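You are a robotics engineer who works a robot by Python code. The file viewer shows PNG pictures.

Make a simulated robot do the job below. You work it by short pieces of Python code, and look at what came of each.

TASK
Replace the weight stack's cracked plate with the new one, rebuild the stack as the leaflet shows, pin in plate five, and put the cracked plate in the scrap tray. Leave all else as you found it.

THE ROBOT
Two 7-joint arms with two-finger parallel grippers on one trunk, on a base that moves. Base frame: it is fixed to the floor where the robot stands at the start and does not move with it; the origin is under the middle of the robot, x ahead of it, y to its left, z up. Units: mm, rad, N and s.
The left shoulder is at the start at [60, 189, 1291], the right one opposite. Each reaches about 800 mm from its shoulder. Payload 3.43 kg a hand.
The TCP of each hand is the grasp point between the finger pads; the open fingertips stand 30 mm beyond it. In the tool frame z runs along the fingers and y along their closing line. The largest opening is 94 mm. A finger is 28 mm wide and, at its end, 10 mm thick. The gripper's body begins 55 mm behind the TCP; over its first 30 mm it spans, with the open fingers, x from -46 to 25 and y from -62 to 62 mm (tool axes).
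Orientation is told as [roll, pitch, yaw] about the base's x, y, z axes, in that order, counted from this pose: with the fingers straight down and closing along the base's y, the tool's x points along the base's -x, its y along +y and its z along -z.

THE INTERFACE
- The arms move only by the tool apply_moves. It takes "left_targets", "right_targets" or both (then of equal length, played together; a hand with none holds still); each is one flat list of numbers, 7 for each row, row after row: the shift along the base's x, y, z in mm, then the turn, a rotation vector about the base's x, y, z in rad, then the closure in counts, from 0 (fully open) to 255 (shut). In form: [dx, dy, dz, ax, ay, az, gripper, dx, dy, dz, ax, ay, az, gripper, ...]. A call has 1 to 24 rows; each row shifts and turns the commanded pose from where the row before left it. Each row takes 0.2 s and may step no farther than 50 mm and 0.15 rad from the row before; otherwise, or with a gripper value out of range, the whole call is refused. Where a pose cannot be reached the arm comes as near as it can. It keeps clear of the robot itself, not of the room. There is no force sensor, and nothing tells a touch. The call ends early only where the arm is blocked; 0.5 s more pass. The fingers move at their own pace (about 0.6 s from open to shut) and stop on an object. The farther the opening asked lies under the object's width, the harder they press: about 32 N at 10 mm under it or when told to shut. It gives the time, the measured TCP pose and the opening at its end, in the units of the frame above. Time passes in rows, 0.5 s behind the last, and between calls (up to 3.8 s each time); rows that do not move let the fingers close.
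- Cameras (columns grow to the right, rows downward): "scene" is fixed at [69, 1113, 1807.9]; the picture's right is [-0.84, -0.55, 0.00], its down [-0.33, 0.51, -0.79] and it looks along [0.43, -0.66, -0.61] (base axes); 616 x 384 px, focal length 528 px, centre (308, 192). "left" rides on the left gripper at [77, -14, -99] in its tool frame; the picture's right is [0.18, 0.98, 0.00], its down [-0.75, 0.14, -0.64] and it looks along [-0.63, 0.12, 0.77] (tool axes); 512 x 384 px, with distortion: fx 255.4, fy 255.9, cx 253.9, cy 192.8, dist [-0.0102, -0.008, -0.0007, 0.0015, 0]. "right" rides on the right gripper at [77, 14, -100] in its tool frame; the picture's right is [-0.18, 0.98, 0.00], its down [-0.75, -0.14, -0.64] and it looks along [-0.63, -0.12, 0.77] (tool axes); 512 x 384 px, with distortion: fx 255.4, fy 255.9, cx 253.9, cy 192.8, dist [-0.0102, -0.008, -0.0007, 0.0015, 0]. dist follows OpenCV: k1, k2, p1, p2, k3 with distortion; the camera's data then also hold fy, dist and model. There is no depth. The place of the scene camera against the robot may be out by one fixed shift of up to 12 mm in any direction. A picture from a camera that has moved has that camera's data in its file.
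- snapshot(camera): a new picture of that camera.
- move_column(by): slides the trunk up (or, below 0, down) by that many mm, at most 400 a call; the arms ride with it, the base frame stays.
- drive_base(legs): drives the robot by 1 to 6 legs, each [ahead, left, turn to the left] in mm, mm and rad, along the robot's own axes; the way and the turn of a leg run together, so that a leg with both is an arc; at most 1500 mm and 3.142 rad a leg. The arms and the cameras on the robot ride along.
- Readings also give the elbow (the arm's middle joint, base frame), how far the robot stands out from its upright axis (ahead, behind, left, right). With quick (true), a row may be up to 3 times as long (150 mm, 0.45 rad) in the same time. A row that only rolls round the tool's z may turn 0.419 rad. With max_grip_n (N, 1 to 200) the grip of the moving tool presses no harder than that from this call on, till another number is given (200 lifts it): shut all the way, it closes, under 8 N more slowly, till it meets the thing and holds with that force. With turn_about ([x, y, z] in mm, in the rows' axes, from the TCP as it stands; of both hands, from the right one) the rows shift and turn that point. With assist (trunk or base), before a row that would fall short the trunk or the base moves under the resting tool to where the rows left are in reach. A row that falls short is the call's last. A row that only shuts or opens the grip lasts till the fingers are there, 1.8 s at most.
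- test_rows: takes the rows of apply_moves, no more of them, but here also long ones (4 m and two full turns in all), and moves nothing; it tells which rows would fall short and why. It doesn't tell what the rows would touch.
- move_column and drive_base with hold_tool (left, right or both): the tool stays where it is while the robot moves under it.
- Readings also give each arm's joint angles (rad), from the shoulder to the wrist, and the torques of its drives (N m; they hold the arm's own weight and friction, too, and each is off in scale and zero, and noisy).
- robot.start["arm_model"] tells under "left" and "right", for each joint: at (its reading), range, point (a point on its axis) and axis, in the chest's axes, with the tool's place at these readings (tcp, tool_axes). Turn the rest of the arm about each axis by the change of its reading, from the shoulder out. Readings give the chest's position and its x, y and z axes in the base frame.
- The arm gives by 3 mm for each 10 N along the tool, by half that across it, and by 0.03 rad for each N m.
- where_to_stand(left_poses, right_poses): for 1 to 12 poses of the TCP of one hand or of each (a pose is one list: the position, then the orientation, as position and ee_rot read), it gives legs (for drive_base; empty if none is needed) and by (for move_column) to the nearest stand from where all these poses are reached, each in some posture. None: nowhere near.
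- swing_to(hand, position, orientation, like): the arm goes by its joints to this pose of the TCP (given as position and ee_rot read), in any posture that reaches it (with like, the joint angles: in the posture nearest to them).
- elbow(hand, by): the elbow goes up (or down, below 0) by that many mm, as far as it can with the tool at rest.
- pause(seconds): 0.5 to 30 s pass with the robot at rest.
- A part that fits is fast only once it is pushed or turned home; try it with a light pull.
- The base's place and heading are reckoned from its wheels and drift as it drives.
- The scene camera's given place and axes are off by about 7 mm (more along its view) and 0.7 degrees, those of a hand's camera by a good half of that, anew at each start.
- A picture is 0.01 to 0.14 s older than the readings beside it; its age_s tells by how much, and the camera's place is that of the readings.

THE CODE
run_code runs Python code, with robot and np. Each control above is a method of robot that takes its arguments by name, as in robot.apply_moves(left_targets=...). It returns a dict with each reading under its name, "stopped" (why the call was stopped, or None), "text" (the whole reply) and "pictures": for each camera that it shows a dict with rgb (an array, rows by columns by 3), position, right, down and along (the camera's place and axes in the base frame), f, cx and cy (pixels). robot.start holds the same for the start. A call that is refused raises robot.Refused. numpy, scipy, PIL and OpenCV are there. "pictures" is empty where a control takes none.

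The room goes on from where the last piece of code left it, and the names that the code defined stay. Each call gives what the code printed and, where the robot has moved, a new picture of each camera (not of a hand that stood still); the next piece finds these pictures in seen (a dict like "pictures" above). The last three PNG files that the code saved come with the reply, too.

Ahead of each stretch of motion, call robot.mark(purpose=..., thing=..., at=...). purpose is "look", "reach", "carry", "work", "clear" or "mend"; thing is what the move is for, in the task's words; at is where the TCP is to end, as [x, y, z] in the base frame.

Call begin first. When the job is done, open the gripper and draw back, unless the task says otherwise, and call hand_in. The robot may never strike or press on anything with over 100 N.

Request:
begin()

```text
The code runs in /workdir/runs/start0.
clock: 0.0
left_position: [339.3, 238.6, 1243.1]
left_ee_rot: [0.002, -0.001, 0.0]
left_grip_width: 94.2
left_joint angles: [0.171, 0.028, 0.084, 2.183, 0.0, 0.846, -0.171]
left_joint torques: [0.0, -7.3, -6.66, -4.64, -0.02, 0.07, 0.0]
left_elbow: [118.7, 201.1, 1607.1]
right_position: [342.4, -74.8, 1268.4]
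right_ee_rot: [0.0, 0.001, 0.0]
right_grip_width: 93.9
right_joint angles: [-0.382, 0.037, 0.099, 2.049, 0.0, 0.958, 0.382]
right_joint torques: [0.29, -7.88, -7.71, -6.08, 0.08, -0.04, -0.01]
right_elbow: [117.5, -166.5, 1602.3]
trunk travel left (down, up): [-863.0, 127.0]
robot x, y, heading: [-1.4, 1.2, -0.0]
stands out: [392.0, 230.0, 299.0, 274.0]
chest position: [1.4, 0.7, 1289.6]
chest axes: [[1.0, 0.0, -0.0008], [0.0, 1.0, -0.0004], [0.0008, 0.0004, 1.0]]
at 0 s; pictures: scene, right, left
```

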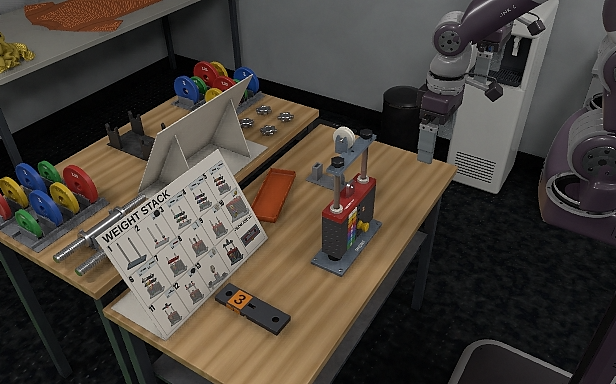

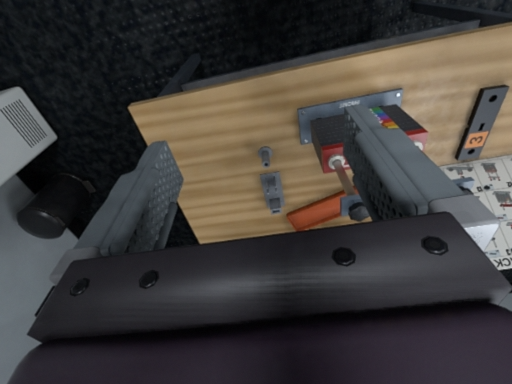

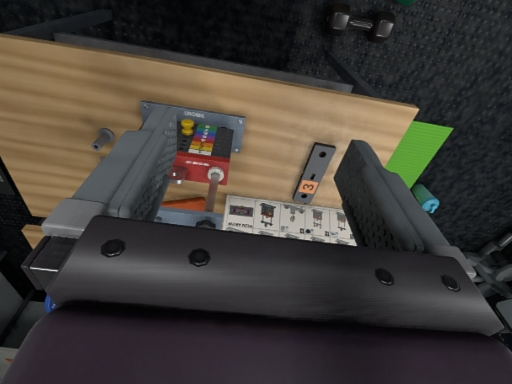

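```python
from PIL import Image
import cv2, json
S=robot.start
print(S.keys())
print(S['text'])
for k,v in S['pictures'].items():
    print(k,{a:b for a,b in v.items() if a!='rgb'})
print(json.dumps(S['arm_model'],default=str))
def crop(pic,box,scale,name):
    im=Image.fromarray(np.asarray(pic['rgb']).astype(np.uint8)).crop(box)
    im=im.resize((int(im.width*scale),int(im.height*scale)),Image.BICUBIC)
    im.save(name)
P0=S['pictures']
crop(P0['scene'],(80,135,290,350),5,'a.png')
crop(P0['scene'],(240,110,400,290),6,'b.png')
crop(P0['left'],(80,80,380,260),4,'c.png')
```

```text
dict_keys(['stopped', 'text', 'clock', 'left_position', 'left_ee_rot', 'left_grip_width', 'left_joint angles', 'left_joint torques', 'left_elbow', 'right_position', 'right_ee_rot', 'right_grip_width', 'right_joint angles', 'right_joint torques', 'right_elbow', 'trunk travel left (down, up)', 'robot x, y, heading', 'stands out', 'chest position', 'chest axes', 'pictures', 'arm_model'])
clock: 0.0
left_position: [339.3, 238.6, 1243.1]
left_ee_rot: [0.002, -0.001, 0.0]
left_grip_width: 94.2
left_joint angles: [0.171, 0.028, 0.084, 2.183, 0.0, 0.846, -0.171]
left_joint torques: [0.0, -7.3, -6.66, -4.64, -0.02, 0.07, 0.0]
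left_elbow: [118.7, 201.1, 1607.1]
right_position: [342.4, -74.8, 1268.4]
right_ee_rot: [0.0, 0.001, 0.0]
right_grip_width: 93.9
right_joint angles: [-0.382, 0.037, 0.099, 2.049, 0.0, 0.958, 0.382]
right_joint torques: [0.29, -7.88, -7.71, -6.08, 0.08, -0.04, -0.01]
right_elbow: [117.5, -166.5, 1602.3]
trunk travel left (down, up): [-863.0, 127.0]
robot x, y, heading: [-1.4, 1.2, -0.0]
stands out: [392.0, 230.0, 299.0, 274.0]
chest position: [1.4, 0.7, 1289.6]
chest axes: [[1.0, 0.0, -0.0008], [0.0, 1.0, -0.0004], [0.0008, 0.0004, 1.0]]
scene {'position': array([  69. , 1113. , 1807.9]), 'right': array([-0.8383, -0.5452,  0.    ]), 'down': array([-0.3323,  0.5109, -0.7929]), 'along': array([ 0.4323, -0.6646, -0.6094]), 'f': 527.5, 'cx': 308.0, 'cy': 192.0, 'age_s': 0.037}
right {'position': array([ 264.9,  -60.9, 1368.7]), 'right': array([ 0.1843,  0.9829, -0.0011]), 'down': array([ 0.754 , -0.1407,  0.6417]), 'along': array([ 0.6305, -0.1191, -0.767 ]), 'f': 255.4, 'cx': 253.9, 'cy': 192.8, 'fy': 255.9, 'dist': array([-0.0102, -0.008 , -0.0007,  0.0015,  0.    ]), 'model': 'radial', 'age_s': 0.04}
left {'position': array([ 261.4,  223.2, 1343.2]), 'right': array([-0.1841,  0.9829, -0.0016]), 'down': array([0.7528, 0.1421, 0.6427]), 'along': array([ 0.6319,  0.1171, -0.7661]), 'f': 255.4, 'cx': 253.9, 'cy': 192.8, 'fy': 255.9, 'dist': array([-0.0102, -0.008 , -0.0007,  0.0015,  0.    ]), 'model': 'radial', 'age_s': 0.049}
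{"left": {"at": [0.17157, 0.0281, 0.08343, 2.18323, 0.0, 0.84666, -0.17157], "range": [[-2.25147, 2.25147], [-0.31416, 2.70526], [-0.45379, 1.65806], [0.03491, 2.56563], [-2.86234, 2.86234], [-2.00713, 0.95993], [-3.00197, 3.00197]], "point": [[59.1, 188.4, -99.5], [59.0, 188.4, 0.5], [63.3, 189.1, 159.2], [114.6, 197.9, 313.2], [201.1, 212.9, 281.9], [337.0, 236.5, 160.2], [337.0, 236.5, 90.2]], "axis": [[-0.0008, -0.0004, 1.0], [-0.1707, 0.9853, 0.0002], [-0.1707, 0.9853, 0.0002], [-0.1707, 0.9853, 0.0002], [-0.7386, -0.1281, 0.6618], [-0.1706, 0.9853, 0.0003], [-0.0008, -0.0004, 1.0]], "slides": [false, false, false, false, false, false, false], "tcp": [337.1, 236.6, -44.8], "tool_axes": [[-1.0, 0.0001, -0.0008], [0.0001, 1.0, 0.0004], [0.0008, 0.0004, -1.0]]}, "right": {"at": [-0.38275, 0.03595, 0.10001, 2.04814, 0.0, 0.95749, 0.38275], "range": [[-2.25147, 2.25147], [-0.31416, 2.70526], [-0.45379, 1.65806], [0.03491, 2.56563], [-2.86234, 2.86234], [-2.00713, 0.95993], [-3.00197, 3.00197]], "point": [[59.1, -189.3, -99.6], [59.0, -189.3, 0.4], [64.2, -187.2, 159.0], [115.9, -166.4, 311.7], [200.1, -132.5, 290.3], [339.7, -76.3, 184.6], [339.7, -76.3, 114.6]], "axis": [[0.0008, 0.0004, -1.0], [-0.3734, 0.9277, 0.0001], [-0.3734, 0.9277, 0.0001], [-0.3734, 0.9277, 0.0001], [0.759, 0.3056, -0.5749], [-0.3735, 0.9276, 0.0], [0.0007, 0.0003, -1.0]], "slides": [false, false, false, false, false, false, false], "tcp": [339.8, -76.3, -20.4], "tool_axes": [[-1.0, 0.0, -0.0007], [0.0, 1.0, 0.0003], [0.0007, 0.0003, -1.0]]}}
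at 0 s; pictures: a.png, b.png, c.png
```

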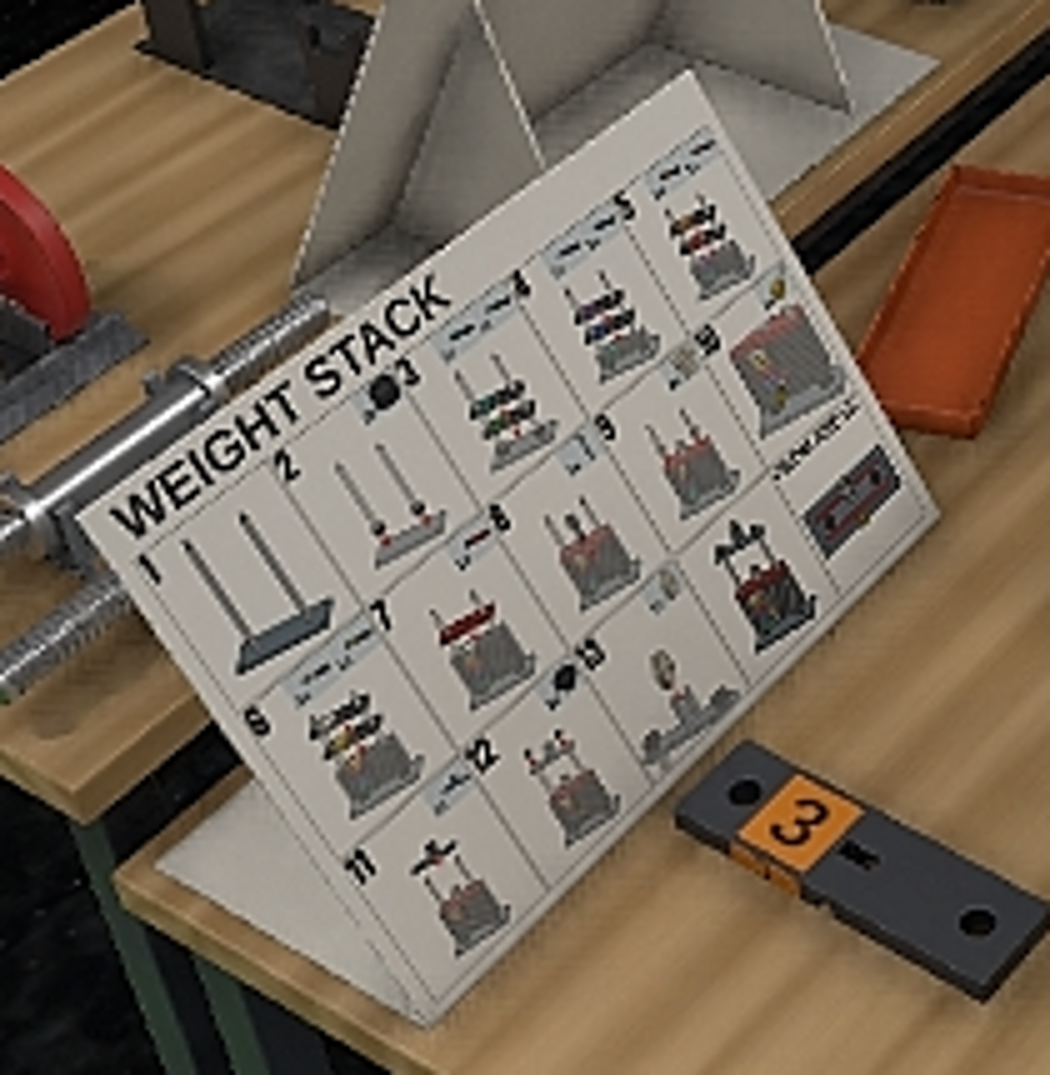

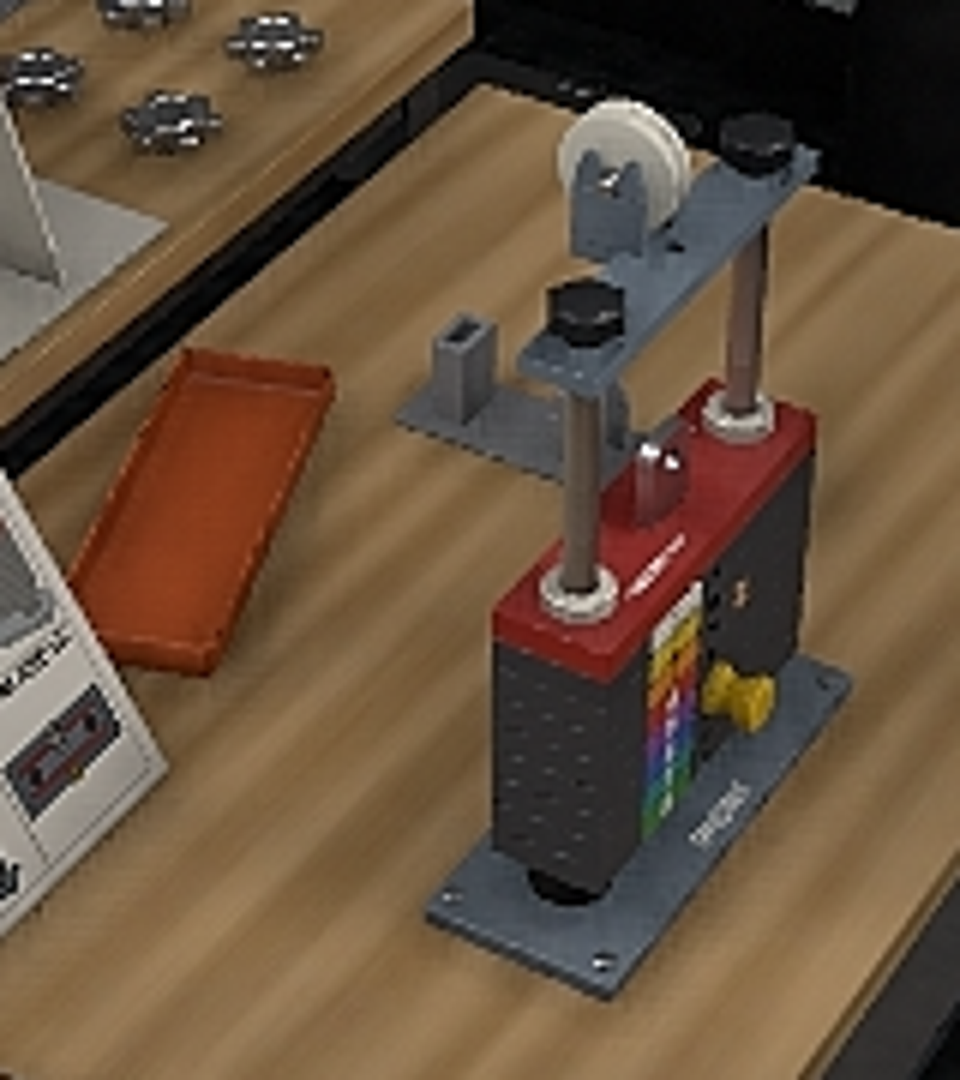

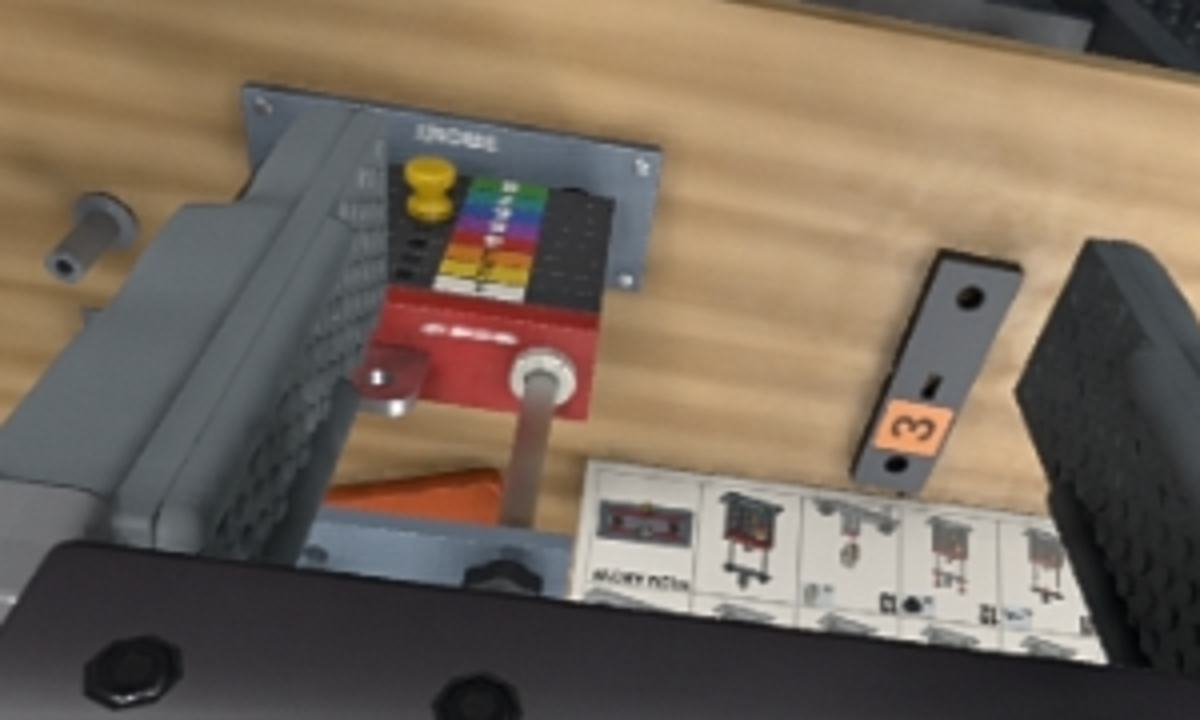

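```python
from scipy.spatial.transform import Rotation as Rot
def ray(pic,u,v):
    if 'dist' in pic:
        K=np.array([[pic['f'],0,pic['cx']],[0,pic.get('fy',pic['f']),pic['cy']],[0,0,1]])
        x,y=cv2.undistortPoints(np.array([[[u,v]]],float),K,np.array(pic['dist']))[0,0]
    else:
        x,y=(u-pic['cx'])/pic['f'],(v-pic['cy'])/pic['f']
    d=np.array(pic['right'])*x+np.array(pic['down'])*y+np.array(pic['along'])
    return np.array(pic['position'],float),d/np.linalg.norm(d)
def proj(pic,P):
    P=np.atleast_2d(np.array(P,float))-np.array(pic['position'])
    x=P@pic['right'];y=P@pic['down'];z=P@pic['along']
    x=x/z;y=y/z
    if 'dist' in pic:
        k1,k2,p1,p2,k3=pic['dist'];r2=x*x+y*y;g=1+k1*r2+k2*r2**2+k3*r2**3
        x,y=x*g+2*p1*x*y+p2*(r2+2*x*x),y*g+p1*(r2+2*y*y)+2*p2*x*y
    return np.squeeze(np.c_[pic['cx']+pic['f']*x,pic['cy']+pic.get('fy',pic['f'])*y])
def onz(pic,u,v,z):
    o,d=ray(pic,u,v);return o+d*(z-o[2])/d[2]
def tri(*obs):
    A=np.zeros((3,3));b=np.zeros(3);R=[]
    for pic,u,v in obs:
        o,d=ray(pic,u,v);M=np.eye(3)-np.outer(d,d);A+=M;b+=M@o;R.append((o,M))
    p=np.linalg.solve(A,b)
    return p.round(1),[round(float(np.linalg.norm(M@(p-o))),1) for o,M in R]
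np.set_printoptions(precision=2,suppress=True,linewidth=160)
crop(P0['right'],(230,70,512,250),4.5,'a.png')
sc=P0['scene'];L=P0['left'];R=P0['right']
# base corners
print('base FL',tri((sc,240+610/6,110+985/6),(L,80+660/4,80+150/4),(R,402,89)))
print('base BL',tri((sc,240+428/6,110+910/6),(L,80+638/4,80+290/4)))
print('base FR',tri((sc,240+852/6,110+680/6),(L,80+245/4,80+88/4),(R,299,108)))
print('plate hole near',tri((sc,80+978/5,135+922/5),(L,80+970/4,80+297/4),(R,492,98)))
print('plate hole far',tri((sc,80+745/5,135+793/5),(L,80+897/4,80+464/4),(R,471,152)))
print('pin',tri((sc,240+755/6,110+705/6),(L,80+430/4,80+168/4)))
print('bush L',tri((sc,240+580/6,110+590/6),(L,80+543/4,80+378/4)))
print('knob L',tri((sc,240+586/6,110+300/6),(L,80+503/4,80+590/4)))
print('knob R',tri((sc,240+757/6,110+132/6),(R,359,214)))
```

```text
base FL (array([519.9, 241.9, 769.5]), [11.7, 9.6, 5.9])
base BL (array([613.8, 248.6, 775.2]), [8.1, 8.1])
base FR (array([521.3,   4.4, 775.2]), [11.2, 8.2, 6.9])
plate hole near (array([580.6, 459. , 768.4]), [11.0, 7.5, 6.0])
plate hole far (array([729.8, 458.1, 768. ]), [11.2, 8.4, 4.2])
pin (array([513.3, 130.8, 860. ]), [9.5, 9.5])
bush L (array([567.1, 202.3, 949.9]), [9.9, 9.9])
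knob L (array([ 570.4,  200.9, 1089.6]), [14.7, 14.7])
knob R (array([ 577.1,   46.4, 1092.5]), [10.1, 10.1])
at 0 s; pictures: a.png
```

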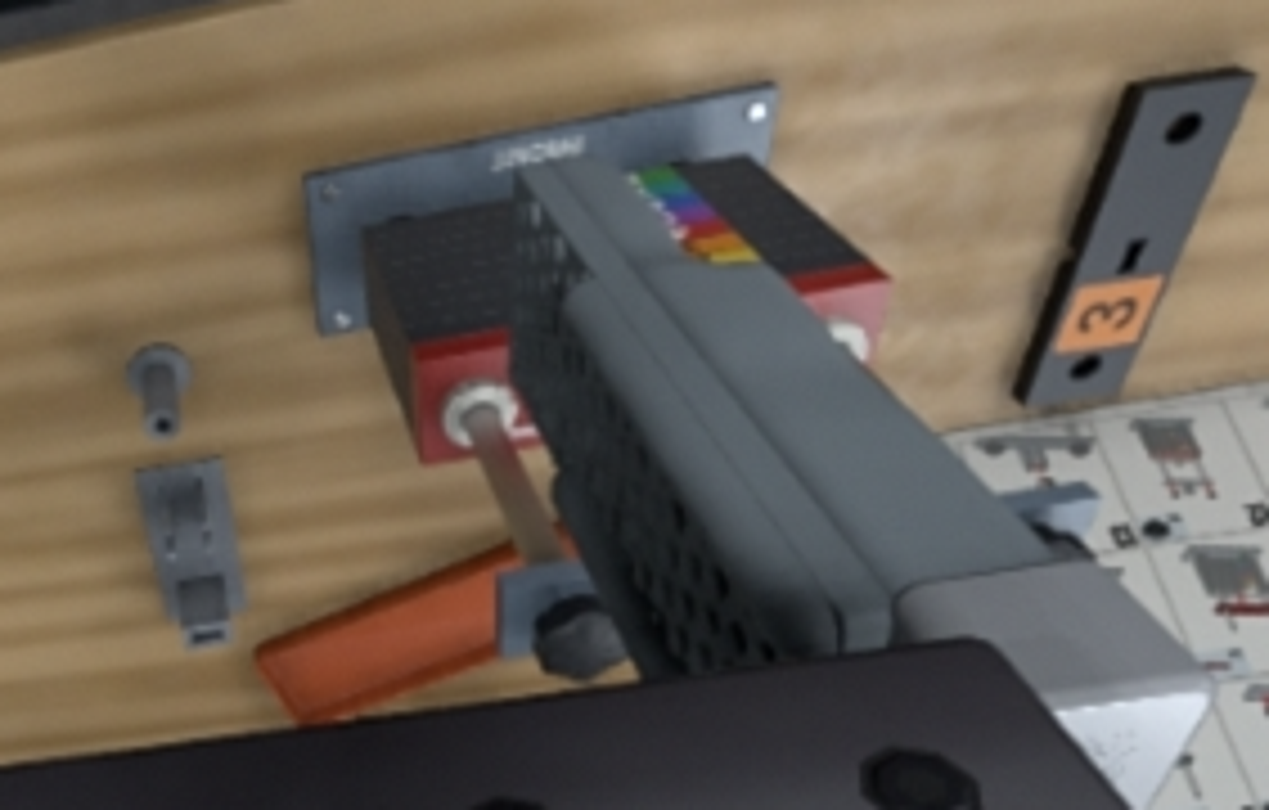

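```python
zt=757
bl=onz(sc,166,340,zt);br=onz(sc,268,238,zt)
print(bl,br,np.linalg.norm(bl-br), onz(L,227,195,zt))
# top corners: perpendicular to bottom edge
e=(br-bl)/np.linalg.norm(br-bl)
for b,(u,v) in((bl,(95,237.6)),(br,(218,149))):
    o,d=ray(sc,u,v);t=((b-o)@e)/(d@e);p=o+d*t;print(p,np.linalg.norm(p-b))
for n,(u,v) in dict(t1=(102,309),t2=(322,124),t3=(457,166),tray1=(271,168),tray2=(295.5,171.5),tray3=(275,222),tube=(345,172),sock=(317,178)).items():
    print(n,onz(sc,u,v,zt))
print('table R',onz(R,127,104,zt),onz(R,200,244,zt),onz(R,512,24,zt),'L',onz(L,419,107,zt),onz(L,0,35,zt))
print('tube',onz(R,230+160/4.5,70+372/4.5,zt),onz(L,80+108/4,80+220/4,zt))
print('stand',onz(R,230+136/4.5,70+470/4.5,zt),onz(R,230+222/4.5,70+458/4.5,zt),onz(R,230+244/4.5,70+610/4.5,zt))
H=cv2.getPerspectiveTransform(np.float32([[95,237.6],[218,149],[268,238],[166,340]]),np.float32([[0,0],[1400,0],[1400,1050],[0,1050]]))
Image.fromarray(cv2.warpPerspective(np.asarray(sc['rgb']).astype(np.uint8),H,(1400,1050),flags=cv2.INTER_CUBIC)).save('a.png')
Image.fromarray(np.asarray(sc['rgb']).astype(np.uint8)).resize((1540,960),Image.BICUBIC).save('b.png')
```

```text
[782.43 639.9  757.  ] [792.1  216.73 757.  ] 423.2847759143857 [768.49 234.56 757.  ]
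[ 939.41  643.49 1012.71] 300.0724968947913
[ 946.02  220.24 1014.81] 300.2827019868829
t1 [987.01 660.17 757.  ]
t2 [1007.39 -430.51  757.  ]
t3 [ 459.44 -441.8   757.  ]
tray1 [996.9  -77.72 757.  ]
tray2 [ 913.73 -106.73  757.  ]
tray3 [816.99 147.29 757.  ]
tube [ 769.37 -197.07  757.  ]
sock [ 831.36 -114.92  757.  ]
table R [ 434.94 -407.96  757.  ] [ 976.86 -401.45  757.  ] [422.34 446.56 757.  ] L [415.73 644.73 757.  ] [ 432.07 -269.94  757.  ]
tube [631.97 -97.72 757.  ] [626.61 -88.73 757.  ]
stand [ 702.01 -124.62  757.  ] [702.84 -68.15 757.  ] [839.01 -68.77 757.  ]
at 0 s; pictures: a.png, b.png
```

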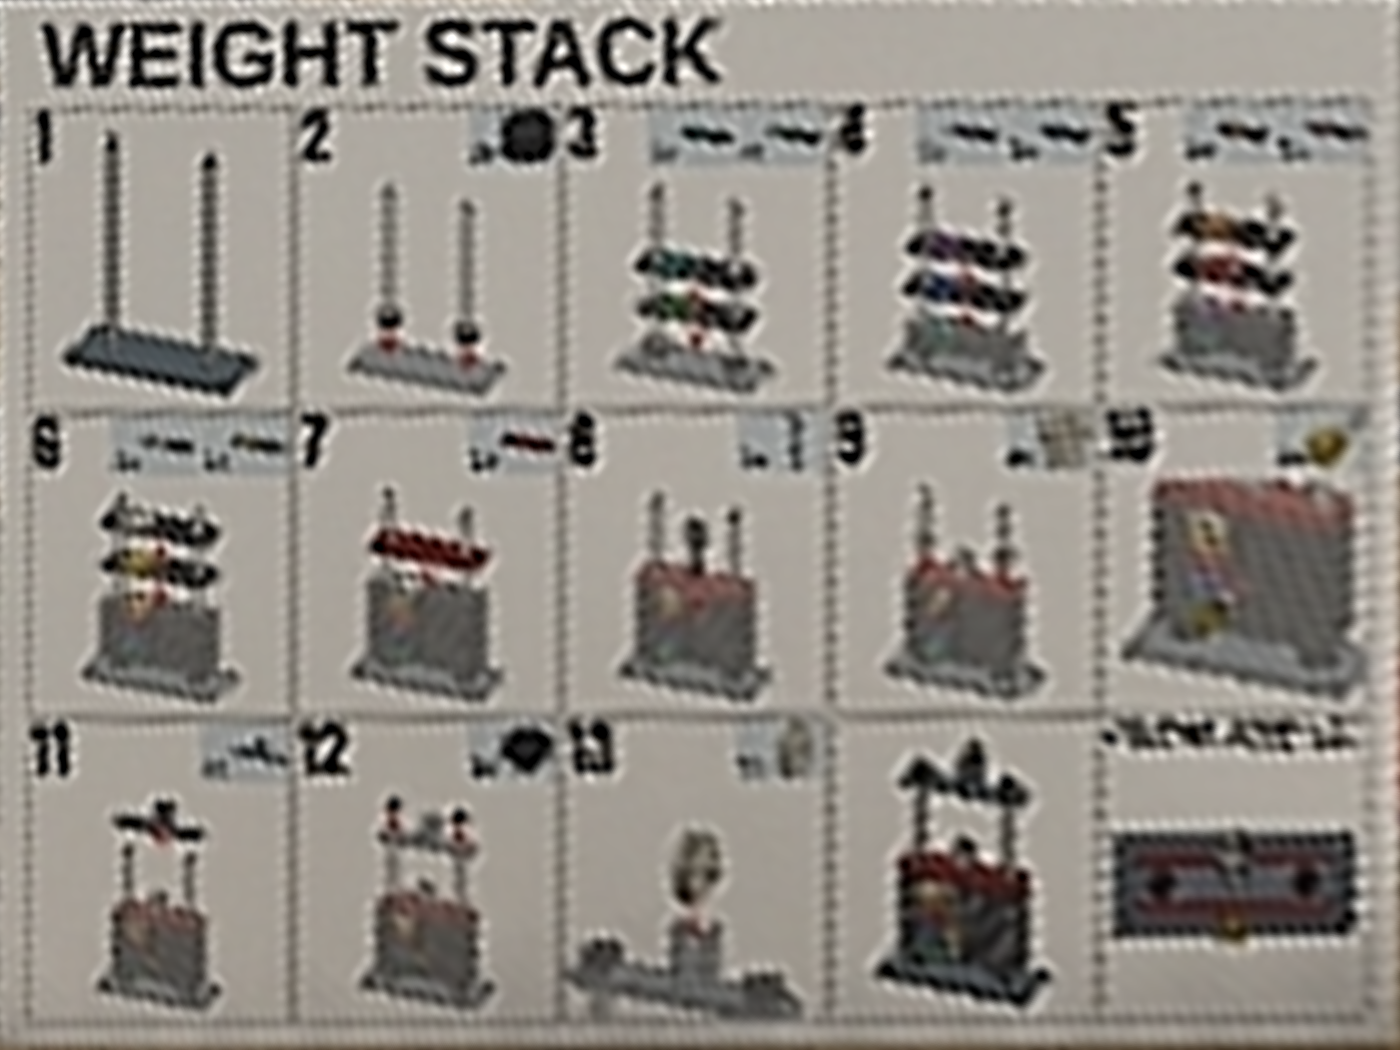

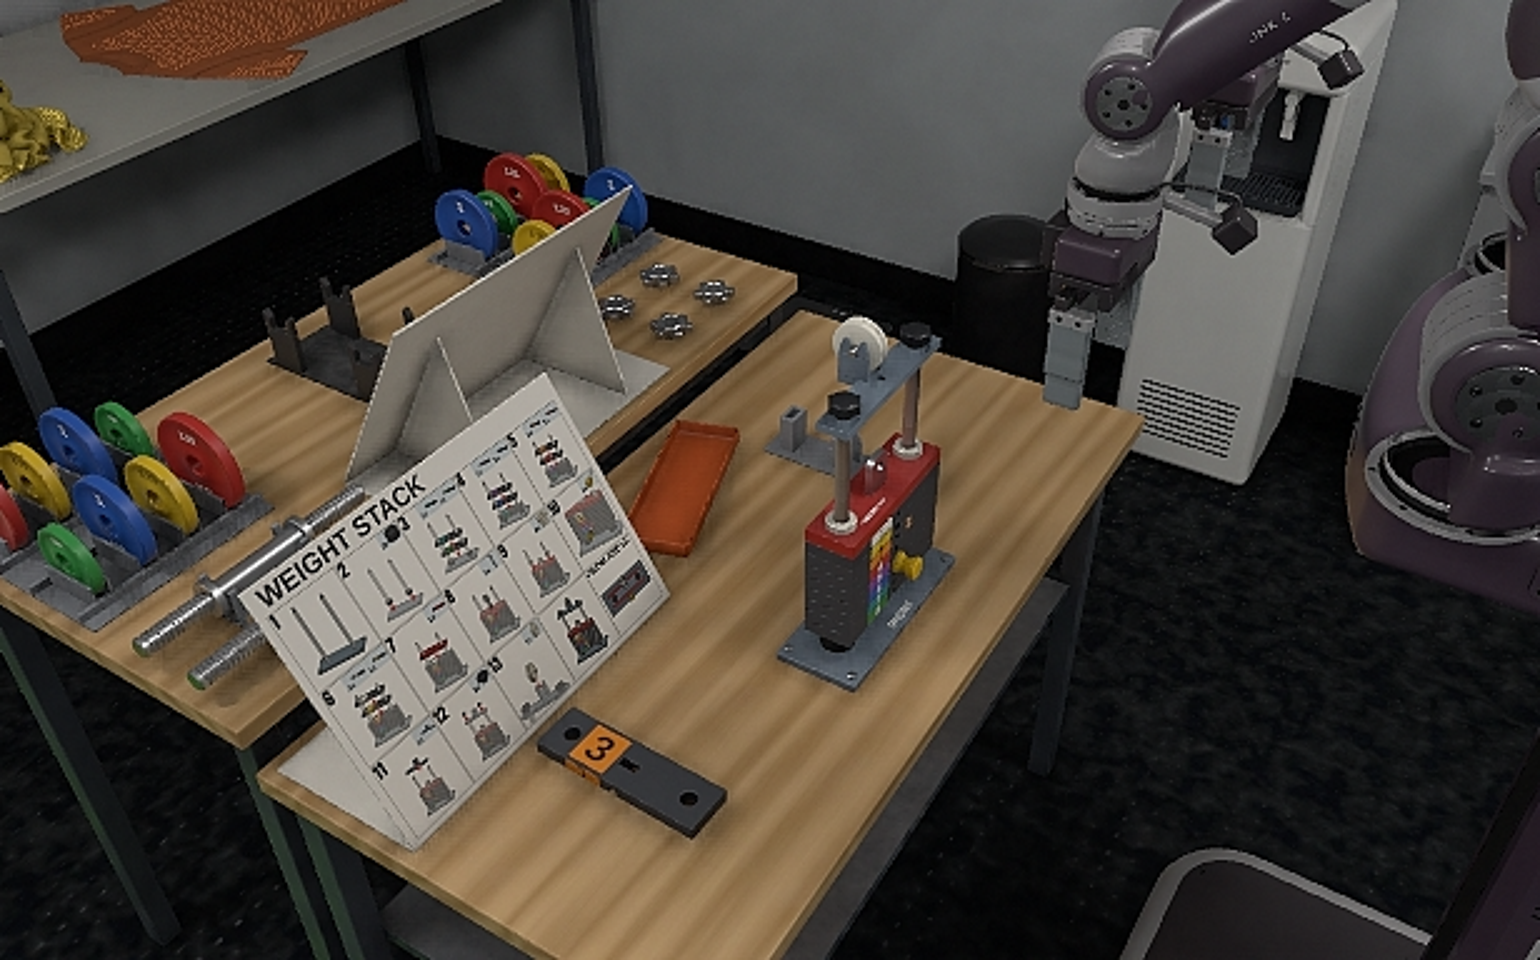

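```python
for z in (150,250,350):
    print(z,[onz(sc,u,v,z).round(0) for u,v in((450,384),(472,345),(490,340),(570,372))])
R0=np.array([[-1,0,0],[0,1,0],[0,0,-1.]])
def Rtool(rpy): return Rot.from_euler('xyz',rpy).as_matrix()@R0
def rpy_of(Rm): return Rot.from_matrix(Rm@R0.T).as_euler('xyz')
AM=S['arm_model']
def fk(h,q,pts=False):
    m=AM[h];Rm=np.eye(3);t=np.zeros(3);P=[]
    for i in range(7):
        a=np.array(m['axis'][i]);a=a/np.linalg.norm(a);p=np.array(m['point'][i])
        P.append(Rm@p+t)
        Ri=Rot.from_rotvec(a*(q[i]-m['at'][i])).as_matrix()
        t=t+Rm@(p-Ri@p);Rm=Rm@Ri
    r=(Rm@np.array(m['tcp'])+t,Rm@np.array(m['tool_axes']).T)
    return r+(np.array(P),) if pts else r
from scipy.optimize import least_squares
def ik(h,p,Rm,chest,q0=None,yaw=0):
    m=AM[h];lo,hi=np.array(m['range']).T
    q0=np.clip(np.array(m['at'] if q0 is None else q0),lo+1e-3,hi-1e-3)
    Z=Rot.from_euler('z',yaw).as_matrix()
    p=Z.T@(np.array(p)-chest);Rm=Z.T@Rm
    def f(q):
        a,b=fk(h,q);return np.r_[a-p,200*Rot.from_matrix(b@Rm.T).as_rotvec(),0.3*(q-q0)]
    s=least_squares(f,q0,bounds=(lo,hi));return s.x,np.linalg.norm(s.fun[:6])
print(fk('left',S['left_joint angles']))
for pose in ([880,35,800,0,0,-1.1],[880,35,800,0,0,2.0],[810,-97,900,0,0,0],[810,-97,900,0,-0.6,0]):
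    for h in('left','right'):
        try: print(pose,h,robot.where_to_stand(**{h+'_poses':[pose]})['text'])
        except Exception as ex: print(ex)
crop(sc,(380,0,500,180),6,'a.png')
```

```text
150 [array([227., -42., 150.]), array([ 218., -242.,  150.]), array([ 168., -301.,  150.]), array([-115., -321.,  150.])]
250 [array([218.,  28., 250.]), array([ 209., -160.,  250.]), array([ 162., -215.,  250.]), array([-104., -234.,  250.])]
350 [array([208.,  98., 350.]), array([200., -78., 350.]), array([ 156., -130.,  350.]), array([ -92., -148.,  350.])]
(array([337.23, 236.46, -44.88]), array([[-1.,  0.,  0.],
       [ 0.,  1.,  0.],
       [-0.,  0., -1.]]))
[880, 35, 800, 0, 0, -1.1] left legs: [[375.0, -75.0, 0.0]]
by: -200.0
[880, 35, 800, 0, 0, -1.1] right legs: [[375.0, 75.0, 0.0]]
by: -200.0
[880, 35, 800, 0, 0, 2.0] left legs: [[375.0, -75.0, 0.0]]
by: -200.0
[880, 35, 800, 0, 0, 2.0] right legs: [[375.0, 75.0, 0.0]]
by: -200.0
[810, -97, 900, 0, 0, 0] left legs: [[300.0, -75.0, 0.0], [0.0, 0.0, -0.262]]
by: -100.0
[810, -97, 900, 0, 0, 0] right legs: [[300.0, 0.0, 0.0]]
by: -100.0
[810, -97, 900, 0, -0.6, 0] left legs: [[225.0, -75.0, 0.0]]
by: -100.0
[810, -97, 900, 0, -0.6, 0] right legs: [[225.0, 0.0, 0.0]]
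by: 0.0
at 0 s; pictures: scene, a.png
```

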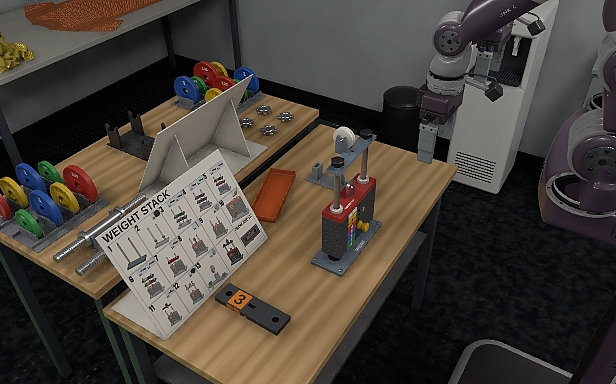

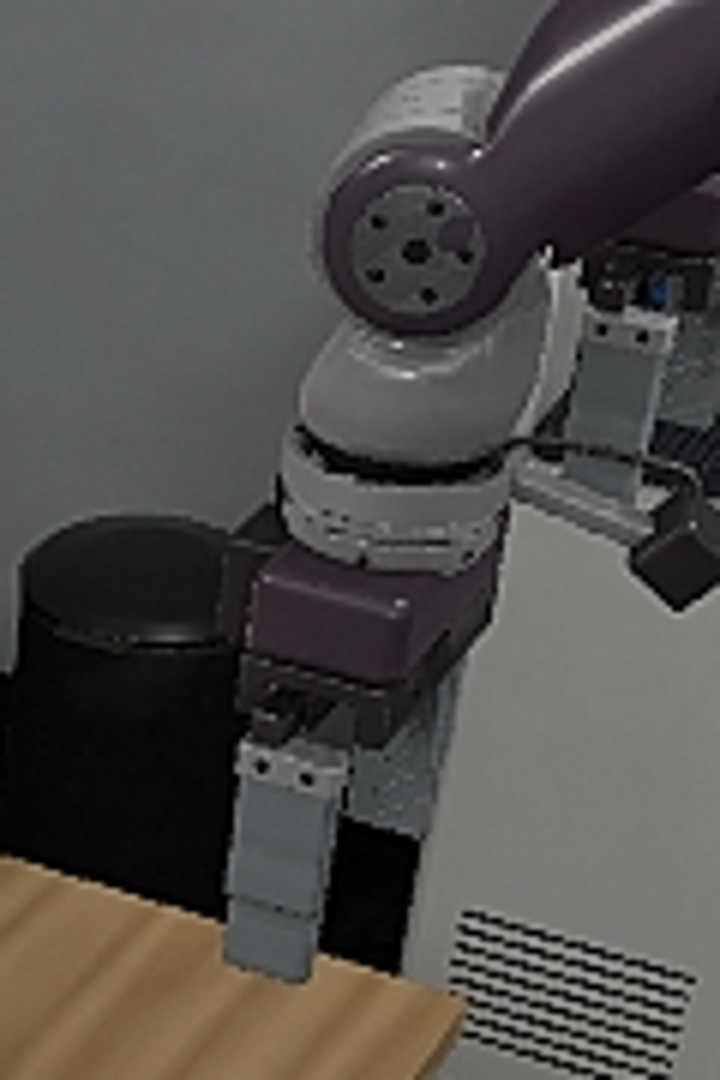

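```python
def onx(pic,u,v,x):
    o,d=ray(pic,u,v);return o+d*(x-o[0])/d[0]
def ony(pic,u,v,y):
    o,d=ray(pic,u,v);return o+d*(y-o[1])/d[1]
for x in (460,480,500): print(x,onx(sc,426,235,x),onx(sc,335,378,x),onx(sc,418,310,x))
g=np.clip(np.asarray(sc['rgb']).astype(float)**0.6*9,0,255).astype(np.uint8)
crop({'rgb':g},(290,140,616,384),4,'a.png')
g=np.clip(np.asarray(L['rgb']).astype(float)**0.6*9,0,255).astype(np.uint8)
crop({'rgb':g},(0,0,512,200),2.5,'b.png')
def Rdir(z,x):
    z=np.array(z,float);z/=np.linalg.norm(z);x=np.array(x,float);x-=z*(x@z);x/=np.linalg.norm(x)
    return np.c_[x,np.cross(z,x),z]
def Rend(side,al,yaw=0):
    s=1 if side=='left' else -1
    return Rot.from_euler('z',yaw).as_matrix()@Rdir([0,-s*np.cos(al),-np.sin(al)],[0,0,1])
for bx in(120,170,200):
  ch=np.array([bx,125,1290.])
  for z in (790,900,1000,1130):
    for xx in (567,700):
      q,e=ik('right',[xx,125-75,z],Rend('right',0.5),ch,q0=[0.2,0.5,0.5,1.2,1.2,1,0])
      q2,e2=ik('right',[xx,125-75,z],Rend('right',0.5),ch,q0=[0.2,0.5,0.5,1.2,-1.9,-1.5,0])
      print(bx,z,xx,q,round(e,1),q2,round(e2,1))
```

```text
460 [ 460.   -224.98  597.23] [460.   377.08 531.02] [ 460.   -304.53  128.3 ]
480 [ 480.   -293.42  535.3 ] [480.   339.44 465.71] [ 480.   -377.03   42.38]
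500 [ 500.   -361.86  473.38] [500.   301.79 400.4 ] [ 500.   -449.54  -43.53]
120 790 567 [ 0.13  1.94 -0.21  1.25  1.37  0.96  0.18] 28.4 [ 0.17  1.82  0.57  0.27 -1.96 -1.21 -2.63] 0.0
120 790 700 [ 0.07  2.11 -0.21  0.61  1.24  0.96  0.67] 57.3 [ 0.11  2.23 -0.21  0.34 -1.98 -1.13 -2.33] 48.2
120 900 567 [ 0.13  1.59 -0.21  1.67  1.4   0.96  0.1 ] 25.6 [ 0.17  1.16  1.05  0.51 -1.93 -1.18 -2.69] 0.0
120 900 700 [ 0.08  1.72 -0.21  1.11  1.27  0.96  0.56] 46.1 [ 0.12  2.08 -0.21  0.34 -2.05 -1.36 -2.19] 4.9
120 1000 567 [ 0.13  1.28 -0.21  1.93  1.38  0.96  0.15] 27.3 [ 0.17  0.71  1.22  0.75 -1.95 -1.2  -2.64] 0.0
120 1000 700 [ 0.08  1.42 -0.21  1.41  1.27  0.96  0.57] 46.2 [ 0.13  1.34  0.52  0.41 -2.04 -1.34 -2.25] 0.0
120 1130 567 [ 0.11  0.88 -0.21  2.14  1.32  0.96  0.36] 36.5 [ 0.17  0.28  1.19  1.04 -2.01 -1.27 -2.48] 0.0
120 1130 700 [ 0.07  1.07 -0.21  1.63  1.24  0.96  0.69] 54.3 [ 0.13  0.9   0.67  0.61 -2.05 -1.39 -2.16] 0.0
170 790 567 [ 0.16  1.93 -0.21  1.42  1.42  0.96 -0.  ] 22.5 [ 0.19  1.62  0.87  0.32 -1.92 -1.16 -2.8 ] 0.0
170 790 700 [ 0.09  2.03 -0.21  0.87  1.29  0.96  0.48] 43.0 [ 0.13  2.28 -0.21  0.34 -2.   -1.22 -2.38] 20.5
170 900 567 [ 0.16  1.58 -0.21  1.84  1.45  0.96 -0.07] 20.5 [ 0.19  1.    1.27  0.58 -1.91 -1.15 -2.83] 0.0
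170 900 700 [ 0.09  1.65 -0.21  1.34  1.32  0.96  0.39] 36.8 [ 0.14  1.53  0.57  0.35 -2.   -1.27 -2.43] 0.0
170 1000 567 [ 0.16  1.26 -0.21  2.1   1.43  0.96 -0.02] 22.0 [ 0.19  0.53  1.41  0.84 -1.93 -1.17 -2.75] 0.0
170 1000 700 [ 0.09  1.35 -0.21  1.62  1.31  0.96  0.41] 38.0 [ 0.14  1.05  0.85  0.56 -2.   -1.27 -2.42] 0.0
170 1130 567 [ 0.14  0.83 -0.21  2.32  1.35  0.96  0.22] 31.0 [ 0.19  0.08  1.32  1.2  -2.   -1.24 -2.57] 0.0
170 1130 700 [ 0.08  0.99 -0.21  1.83  1.27  0.96  0.57] 46.9 [ 0.14  0.64  0.9   0.78 -2.03 -1.33 -2.3 ] 0.0
200 790 567 [ 0.18  1.93 -0.21  1.52  1.45  0.96 -0.11] 19.4 [ 0.21  1.55  1.01  0.35 -1.9  -1.13 -2.89] 0.0
200 790 700 [ 0.1   1.99 -0.21  1.02  1.32  0.96  0.37] 36.8 [ 0.15  2.31 -0.21  0.34 -2.01 -1.27 -2.41] 4.6
200 900 567 [ 0.19  1.58 -0.21  1.93  1.48  0.96 -0.18] 17.8 [ 0.21  0.92  1.38  0.61 -1.89 -1.13 -2.9 ] 0.0
200 900 700 [ 0.11  1.62 -0.21  1.47  1.35  0.96  0.29] 32.3 [ 0.15  1.37  0.78  0.42 -1.97 -1.23 -2.53] 0.0
200 1000 567 [ 0.18  1.27 -0.21  2.2   1.46  0.96 -0.13] 19.0 [ 0.21  0.42  1.52  0.9  -1.93 -1.16 -2.82] 0.0
200 1000 700 [ 0.1   1.32 -0.21  1.74  1.34  0.96  0.32] 33.8 [ 0.15  0.92  0.99  0.63 -1.98 -1.24 -2.51] 0.0
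200 1130 567 [ 0.16  0.81 -0.21  2.42  1.36  0.96  0.13] 27.7 [ 0.21 -0.04  1.39  1.3  -2.   -1.23 -2.63] 0.0
200 1130 700 [ 0.09  0.95 -0.21  1.95  1.28  0.96  0.49] 42.9 [ 0.15  0.5   1.02  0.88 -2.02 -1.3  -2.37] 0.0
at 0 s; pictures: a.png, b.png
```

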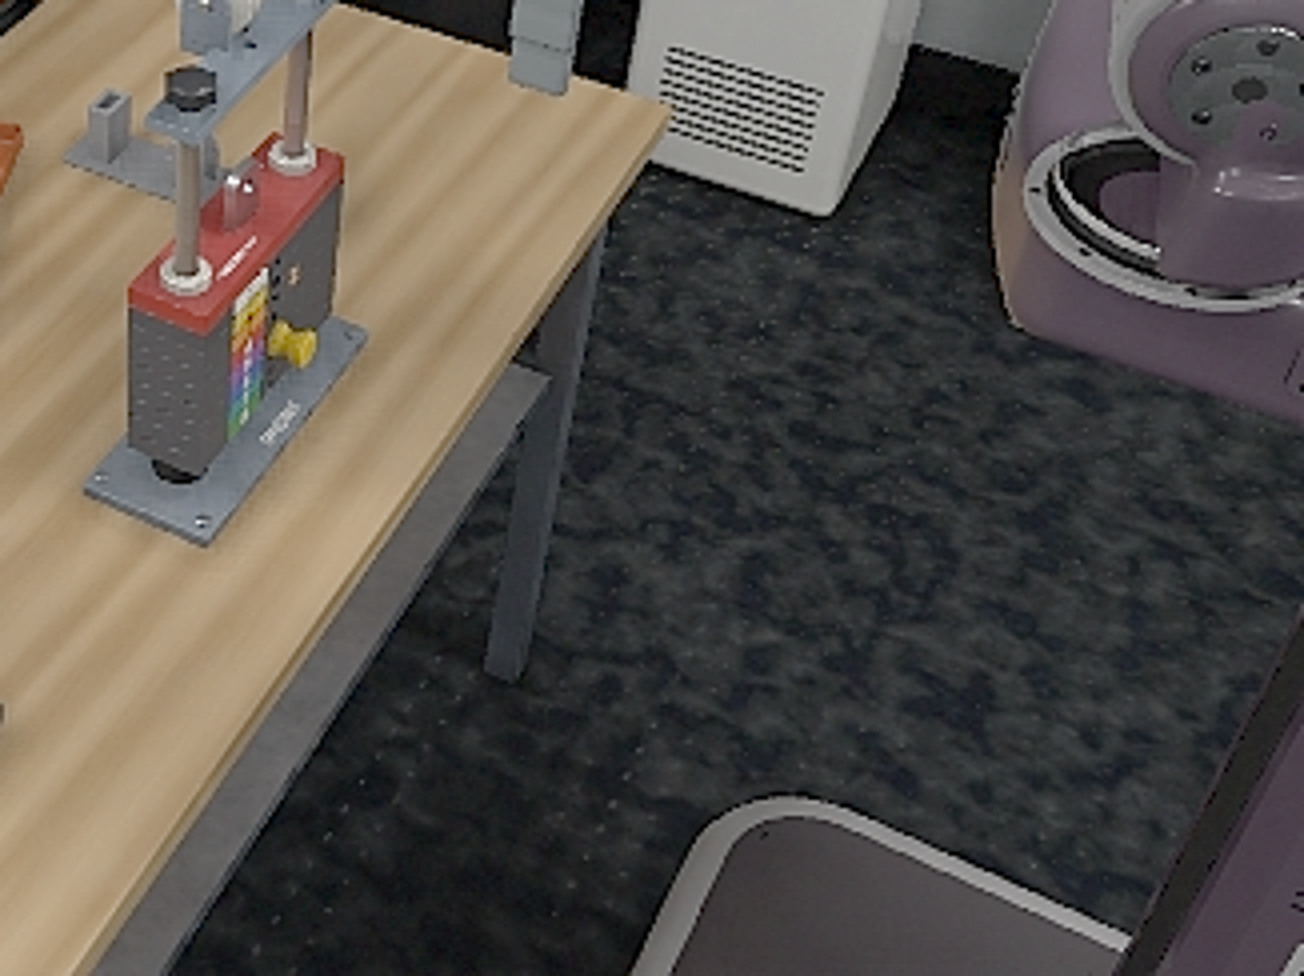

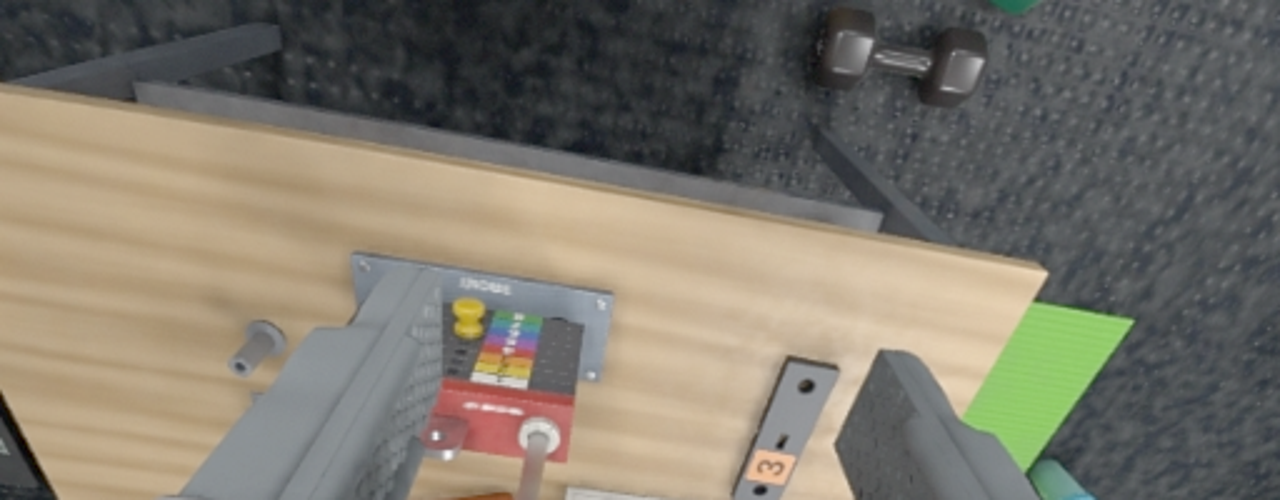

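```python
print('dumbbell',onz(L,360,22,30),onz(L,335,20,30),'green',onz(L,405,2,20))
from scipy.spatial.transform import Slerp
CMD={};ST={};LOG=[]
def sync(r,hands=('left','right')):
    for h in hands:
        g=CMD[h][2] if h in CMD else 0
        CMD[h]=[np.array(r[h+'_position'],float),Rtool(r[h+'_ee_rot']),g]
def upd(r):
    ST.update({k:v for k,v in r.items() if k!='pictures'})
def show(hands=('left','right')):
    for h in hands:
        p=np.array(ST[h+'_position']);Rm=Rtool(ST[h+'_ee_rot'])
        print(h,'p',p,'err',p-CMD[h][0],'roterr(mrad)',(1000*Rot.from_matrix(Rm@CMD[h][1].T).as_rotvec()).round(0),'w',ST[h+'_grip_width'])
        print('   q',ST[h+'_joint angles'],'tau',ST[h+'_joint torques'])
    print('stopped',ST['stopped'],'t',ST['clock'],'chest',ST['chest position'])
def G(w): return float(np.clip(255*(1-w/94.),0,255))
def plan(h,wps,v=40,w=0.12,blend=25,ease=True,start=None):
    # wps: list of (p,R,grip) ; None keeps the last value. returns absolute poses per row
    c=start or CMD[h];Ps=[c[0]];Rs=[c[1]];Gs=[c[2]]
    for wp in wps:
        wp=list(wp)+[None]*(3-len(wp))
        Ps.append(Ps[-1] if wp[0] is None else np.array(wp[0],float));Rs.append(Rs[-1] if wp[1] is None else wp[1]);Gs.append(Gs[-1] if wp[2] is None else wp[2])
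    T=[0]
    for i in range(1,len(Ps)):
        T.append(T[-1]+max(np.linalg.norm(Ps[i]-Ps[i-1])/v,Rot.from_matrix(Rs[i]@Rs[i-1].T).magnitude()/w,1e-3))
    T=np.array(T);Ps=np.array(Ps);sl=Slerp(T,Rot.from_matrix(Rs))
    def pos(t):
        for i in range(1,len(T)-1):
            b=min(blend/v,(T[i]-T[i-1])/2,(T[i+1]-T[i])/2)
            if b>0 and abs(t-T[i])<b:
                s=(t-T[i]+b)/(2*b);lin=lambda x:np.array([np.interp(x,T,Ps[:,k]) for k in range(3)])
                return (1-s)**2*lin(T[i]-b)+2*s*(1-s)*Ps[i]+s*s*lin(T[i]+b)
        return np.array([np.interp(t,T,Ps[:,k]) for k in range(3)])
    tot=T[-1]
    if ease and tot>1.5:
        n=int(np.ceil(tot+1.1));st=np.ones(n);st[0]=0.5;st[-1]=0.4
    else:
        n=max(1,int(np.ceil(tot-1e-6)));st=np.ones(n)
    ts=np.minimum(np.cumsum(st)/st.sum()*tot,tot)
    return [(pos(t),sl(t).as_matrix(),float(np.interp(t,T,Gs))) for t in ts]
def torows(h,poses):
    p,Rm,_=CMD[h];out=[]
    for q,Q,g in poses:
        out.append(list(q-p)+list(Rot.from_matrix(Q@Rm.T).as_rotvec())+[round(g)]);p,Rm=q,Q
    return out
def flat(rows): return [float(x) for r in rows for x in r]
def run(left=None,right=None,quiet=False,**kw):
    pl={h:list(p) for h,p in(('left',left),('right',right)) if p}
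    n=max(len(p) for p in pl.values())
    for h in pl: pl[h]+=[pl[h][-1]]*(n-len(pl[h]))
    k=int(np.ceil(n/24));m=int(np.ceil(n/k))
    for i in range(0,n,m):
        r=robot.apply_moves(**{h+'_targets':flat(torows(h,pl[h][i:i+m])) for h in pl},**kw)
        for h in pl: CMD[h]=list(pl[h][i:i+m][-1])
        upd(r);LOG.append(r)
        if r['stopped'] or 'short' in r['text']:
            print('!!',r['text']);break
    if not quiet: show(tuple(pl))
    return r
def test(left=None,right=None):
    pl={h:list(p) for h,p in(('left',left),('right',right)) if p}
    n=max(len(p) for p in pl.values())
    for h in pl:
        pl[h]+=[pl[h][-1]]*(n-len(pl[h]))
        if n>24: pl[h]=[pl[h][i] for i in np.linspace(0,n-1,24).round().astype(int)]
    r=robot.test_rows(**{h+'_targets':flat(torows(h,pl[h])) for h in pl});print(r['text']);return r
sync(S);upd(S)
robot.mark(purpose='reach',thing='weight stack',at=[490,338,1243])
r=robot.drive_base(legs=[[150,100,0]]);print(r['text']);upd(r);sync(r)
```

```text
dumbbell [315.3  696.52  30.  ] [328.99 587.61  30.  ] green [212.03 854.87  20.  ]
clock: 2.0
left_position: [492.3, 338.6, 1243.5]
left_ee_rot: [-0.001, 0.003, 0.0]
left_grip_width: 94.2
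left_joint angles: [0.171, 0.03, 0.084, 2.182, 0.0, 0.848, -0.171]
left_joint torques: [-0.27, -8.08, -6.75, -4.57, 0.01, 0.13, -0.03]
left_elbow: [267.6, 297.2, 1605.6]
right_position: [496.3, 25.5, 1268.7]
right_ee_rot: [-0.001, 0.004, 0.0]
right_grip_width: 93.9
right_joint angles: [-0.382, 0.037, 0.099, 2.046, 0.0, 0.96, 0.382]
right_joint torques: [0.35, -8.36, -7.86, -5.83, 0.05, 0.07, 0.02]
right_elbow: [270.7, -67.4, 1604.5]
trunk travel left (down, up): [-863.0, 127.0]
robot x, y, heading: [150.9, 100.5, 0.002]
stands out: [395.0, 249.0, 301.0, 273.0]
chest position: [154.0, 100.2, 1290.7]
chest axes: [[1.0, 0.0008, -0.0021], [-0.0008, 1.0, -0.0013], [0.0021, 0.0013, 1.0]]
at 2 s; pictures: scene, right, left
```

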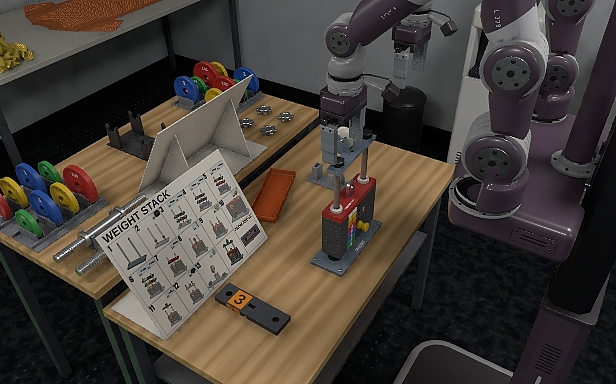

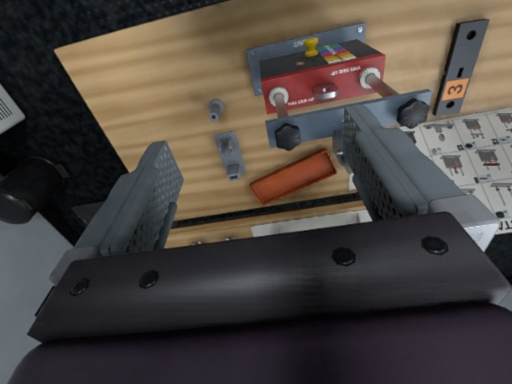

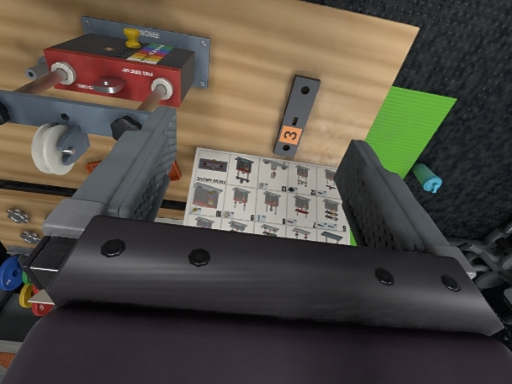

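```python
from PIL import ImageDraw
PIC={}
def keep(name):
    for k,v in seen.items(): PIC[name+k[0].upper()]=v
def zoom(pic,box,scale,name,pts=None,gamma=1.0,lines=None,grid=10):
    a=np.asarray(pic['rgb']).astype(float)
    a=(255*(a/255)**gamma).astype(np.uint8)
    x0,y0,x1,y1=box
    M=np.array([[scale,0,-x0*scale],[0,scale,-y0*scale]],float)   # pixel centre (u,v) -> ((u-x0)*s,(v-y0)*s)
    im=Image.fromarray(cv2.warpAffine(a,M,(int((x1-x0)*scale),int((y1-y0)*scale)),flags=cv2.INTER_CUBIC))
    d=ImageDraw.Draw(im)
    for u in range(int(np.ceil(x0/grid))*grid,x1,grid):
        d.line([((u-x0)*scale,0),((u-x0)*scale,6)],fill=(0,255,255));d.text(((u-x0)*scale+2,6),str(u),fill=(0,255,255))
    for v in range(int(np.ceil(y0/grid))*grid,y1,grid):
        d.line([(0,(v-y0)*scale),(6,(v-y0)*scale)],fill=(0,255,255));d.text((8,(v-y0)*scale-5),str(v),fill=(0,255,255))
    if pts is not None:
        for u,v in np.atleast_2d(proj(pic,pts)):
            X,Y=(u-x0)*scale,(v-y0)*scale;d.ellipse([X-1.5,Y-1.5,X+1.5,Y+1.5],fill=(0,255,0))
    for ln in lines or []:
        d.line([((u-x0)*scale,(v-y0)*scale) for u,v in proj(pic,ln)],fill=(0,255,0))
    im.save(name)
keep('p1')
zoom(PIC['p1L'],(0,5,220,185),6,'a.png',gamma=0.8)
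zoom(PIC['p1R'],(200,10,440,210),6,'b.png',gamma=0.8)
zoom(PIC['p1L'],(185,65,355,245),7,'c.png',gamma=0.8)
```

```text
at 2 s; pictures: a.png, b.png, c.png
```

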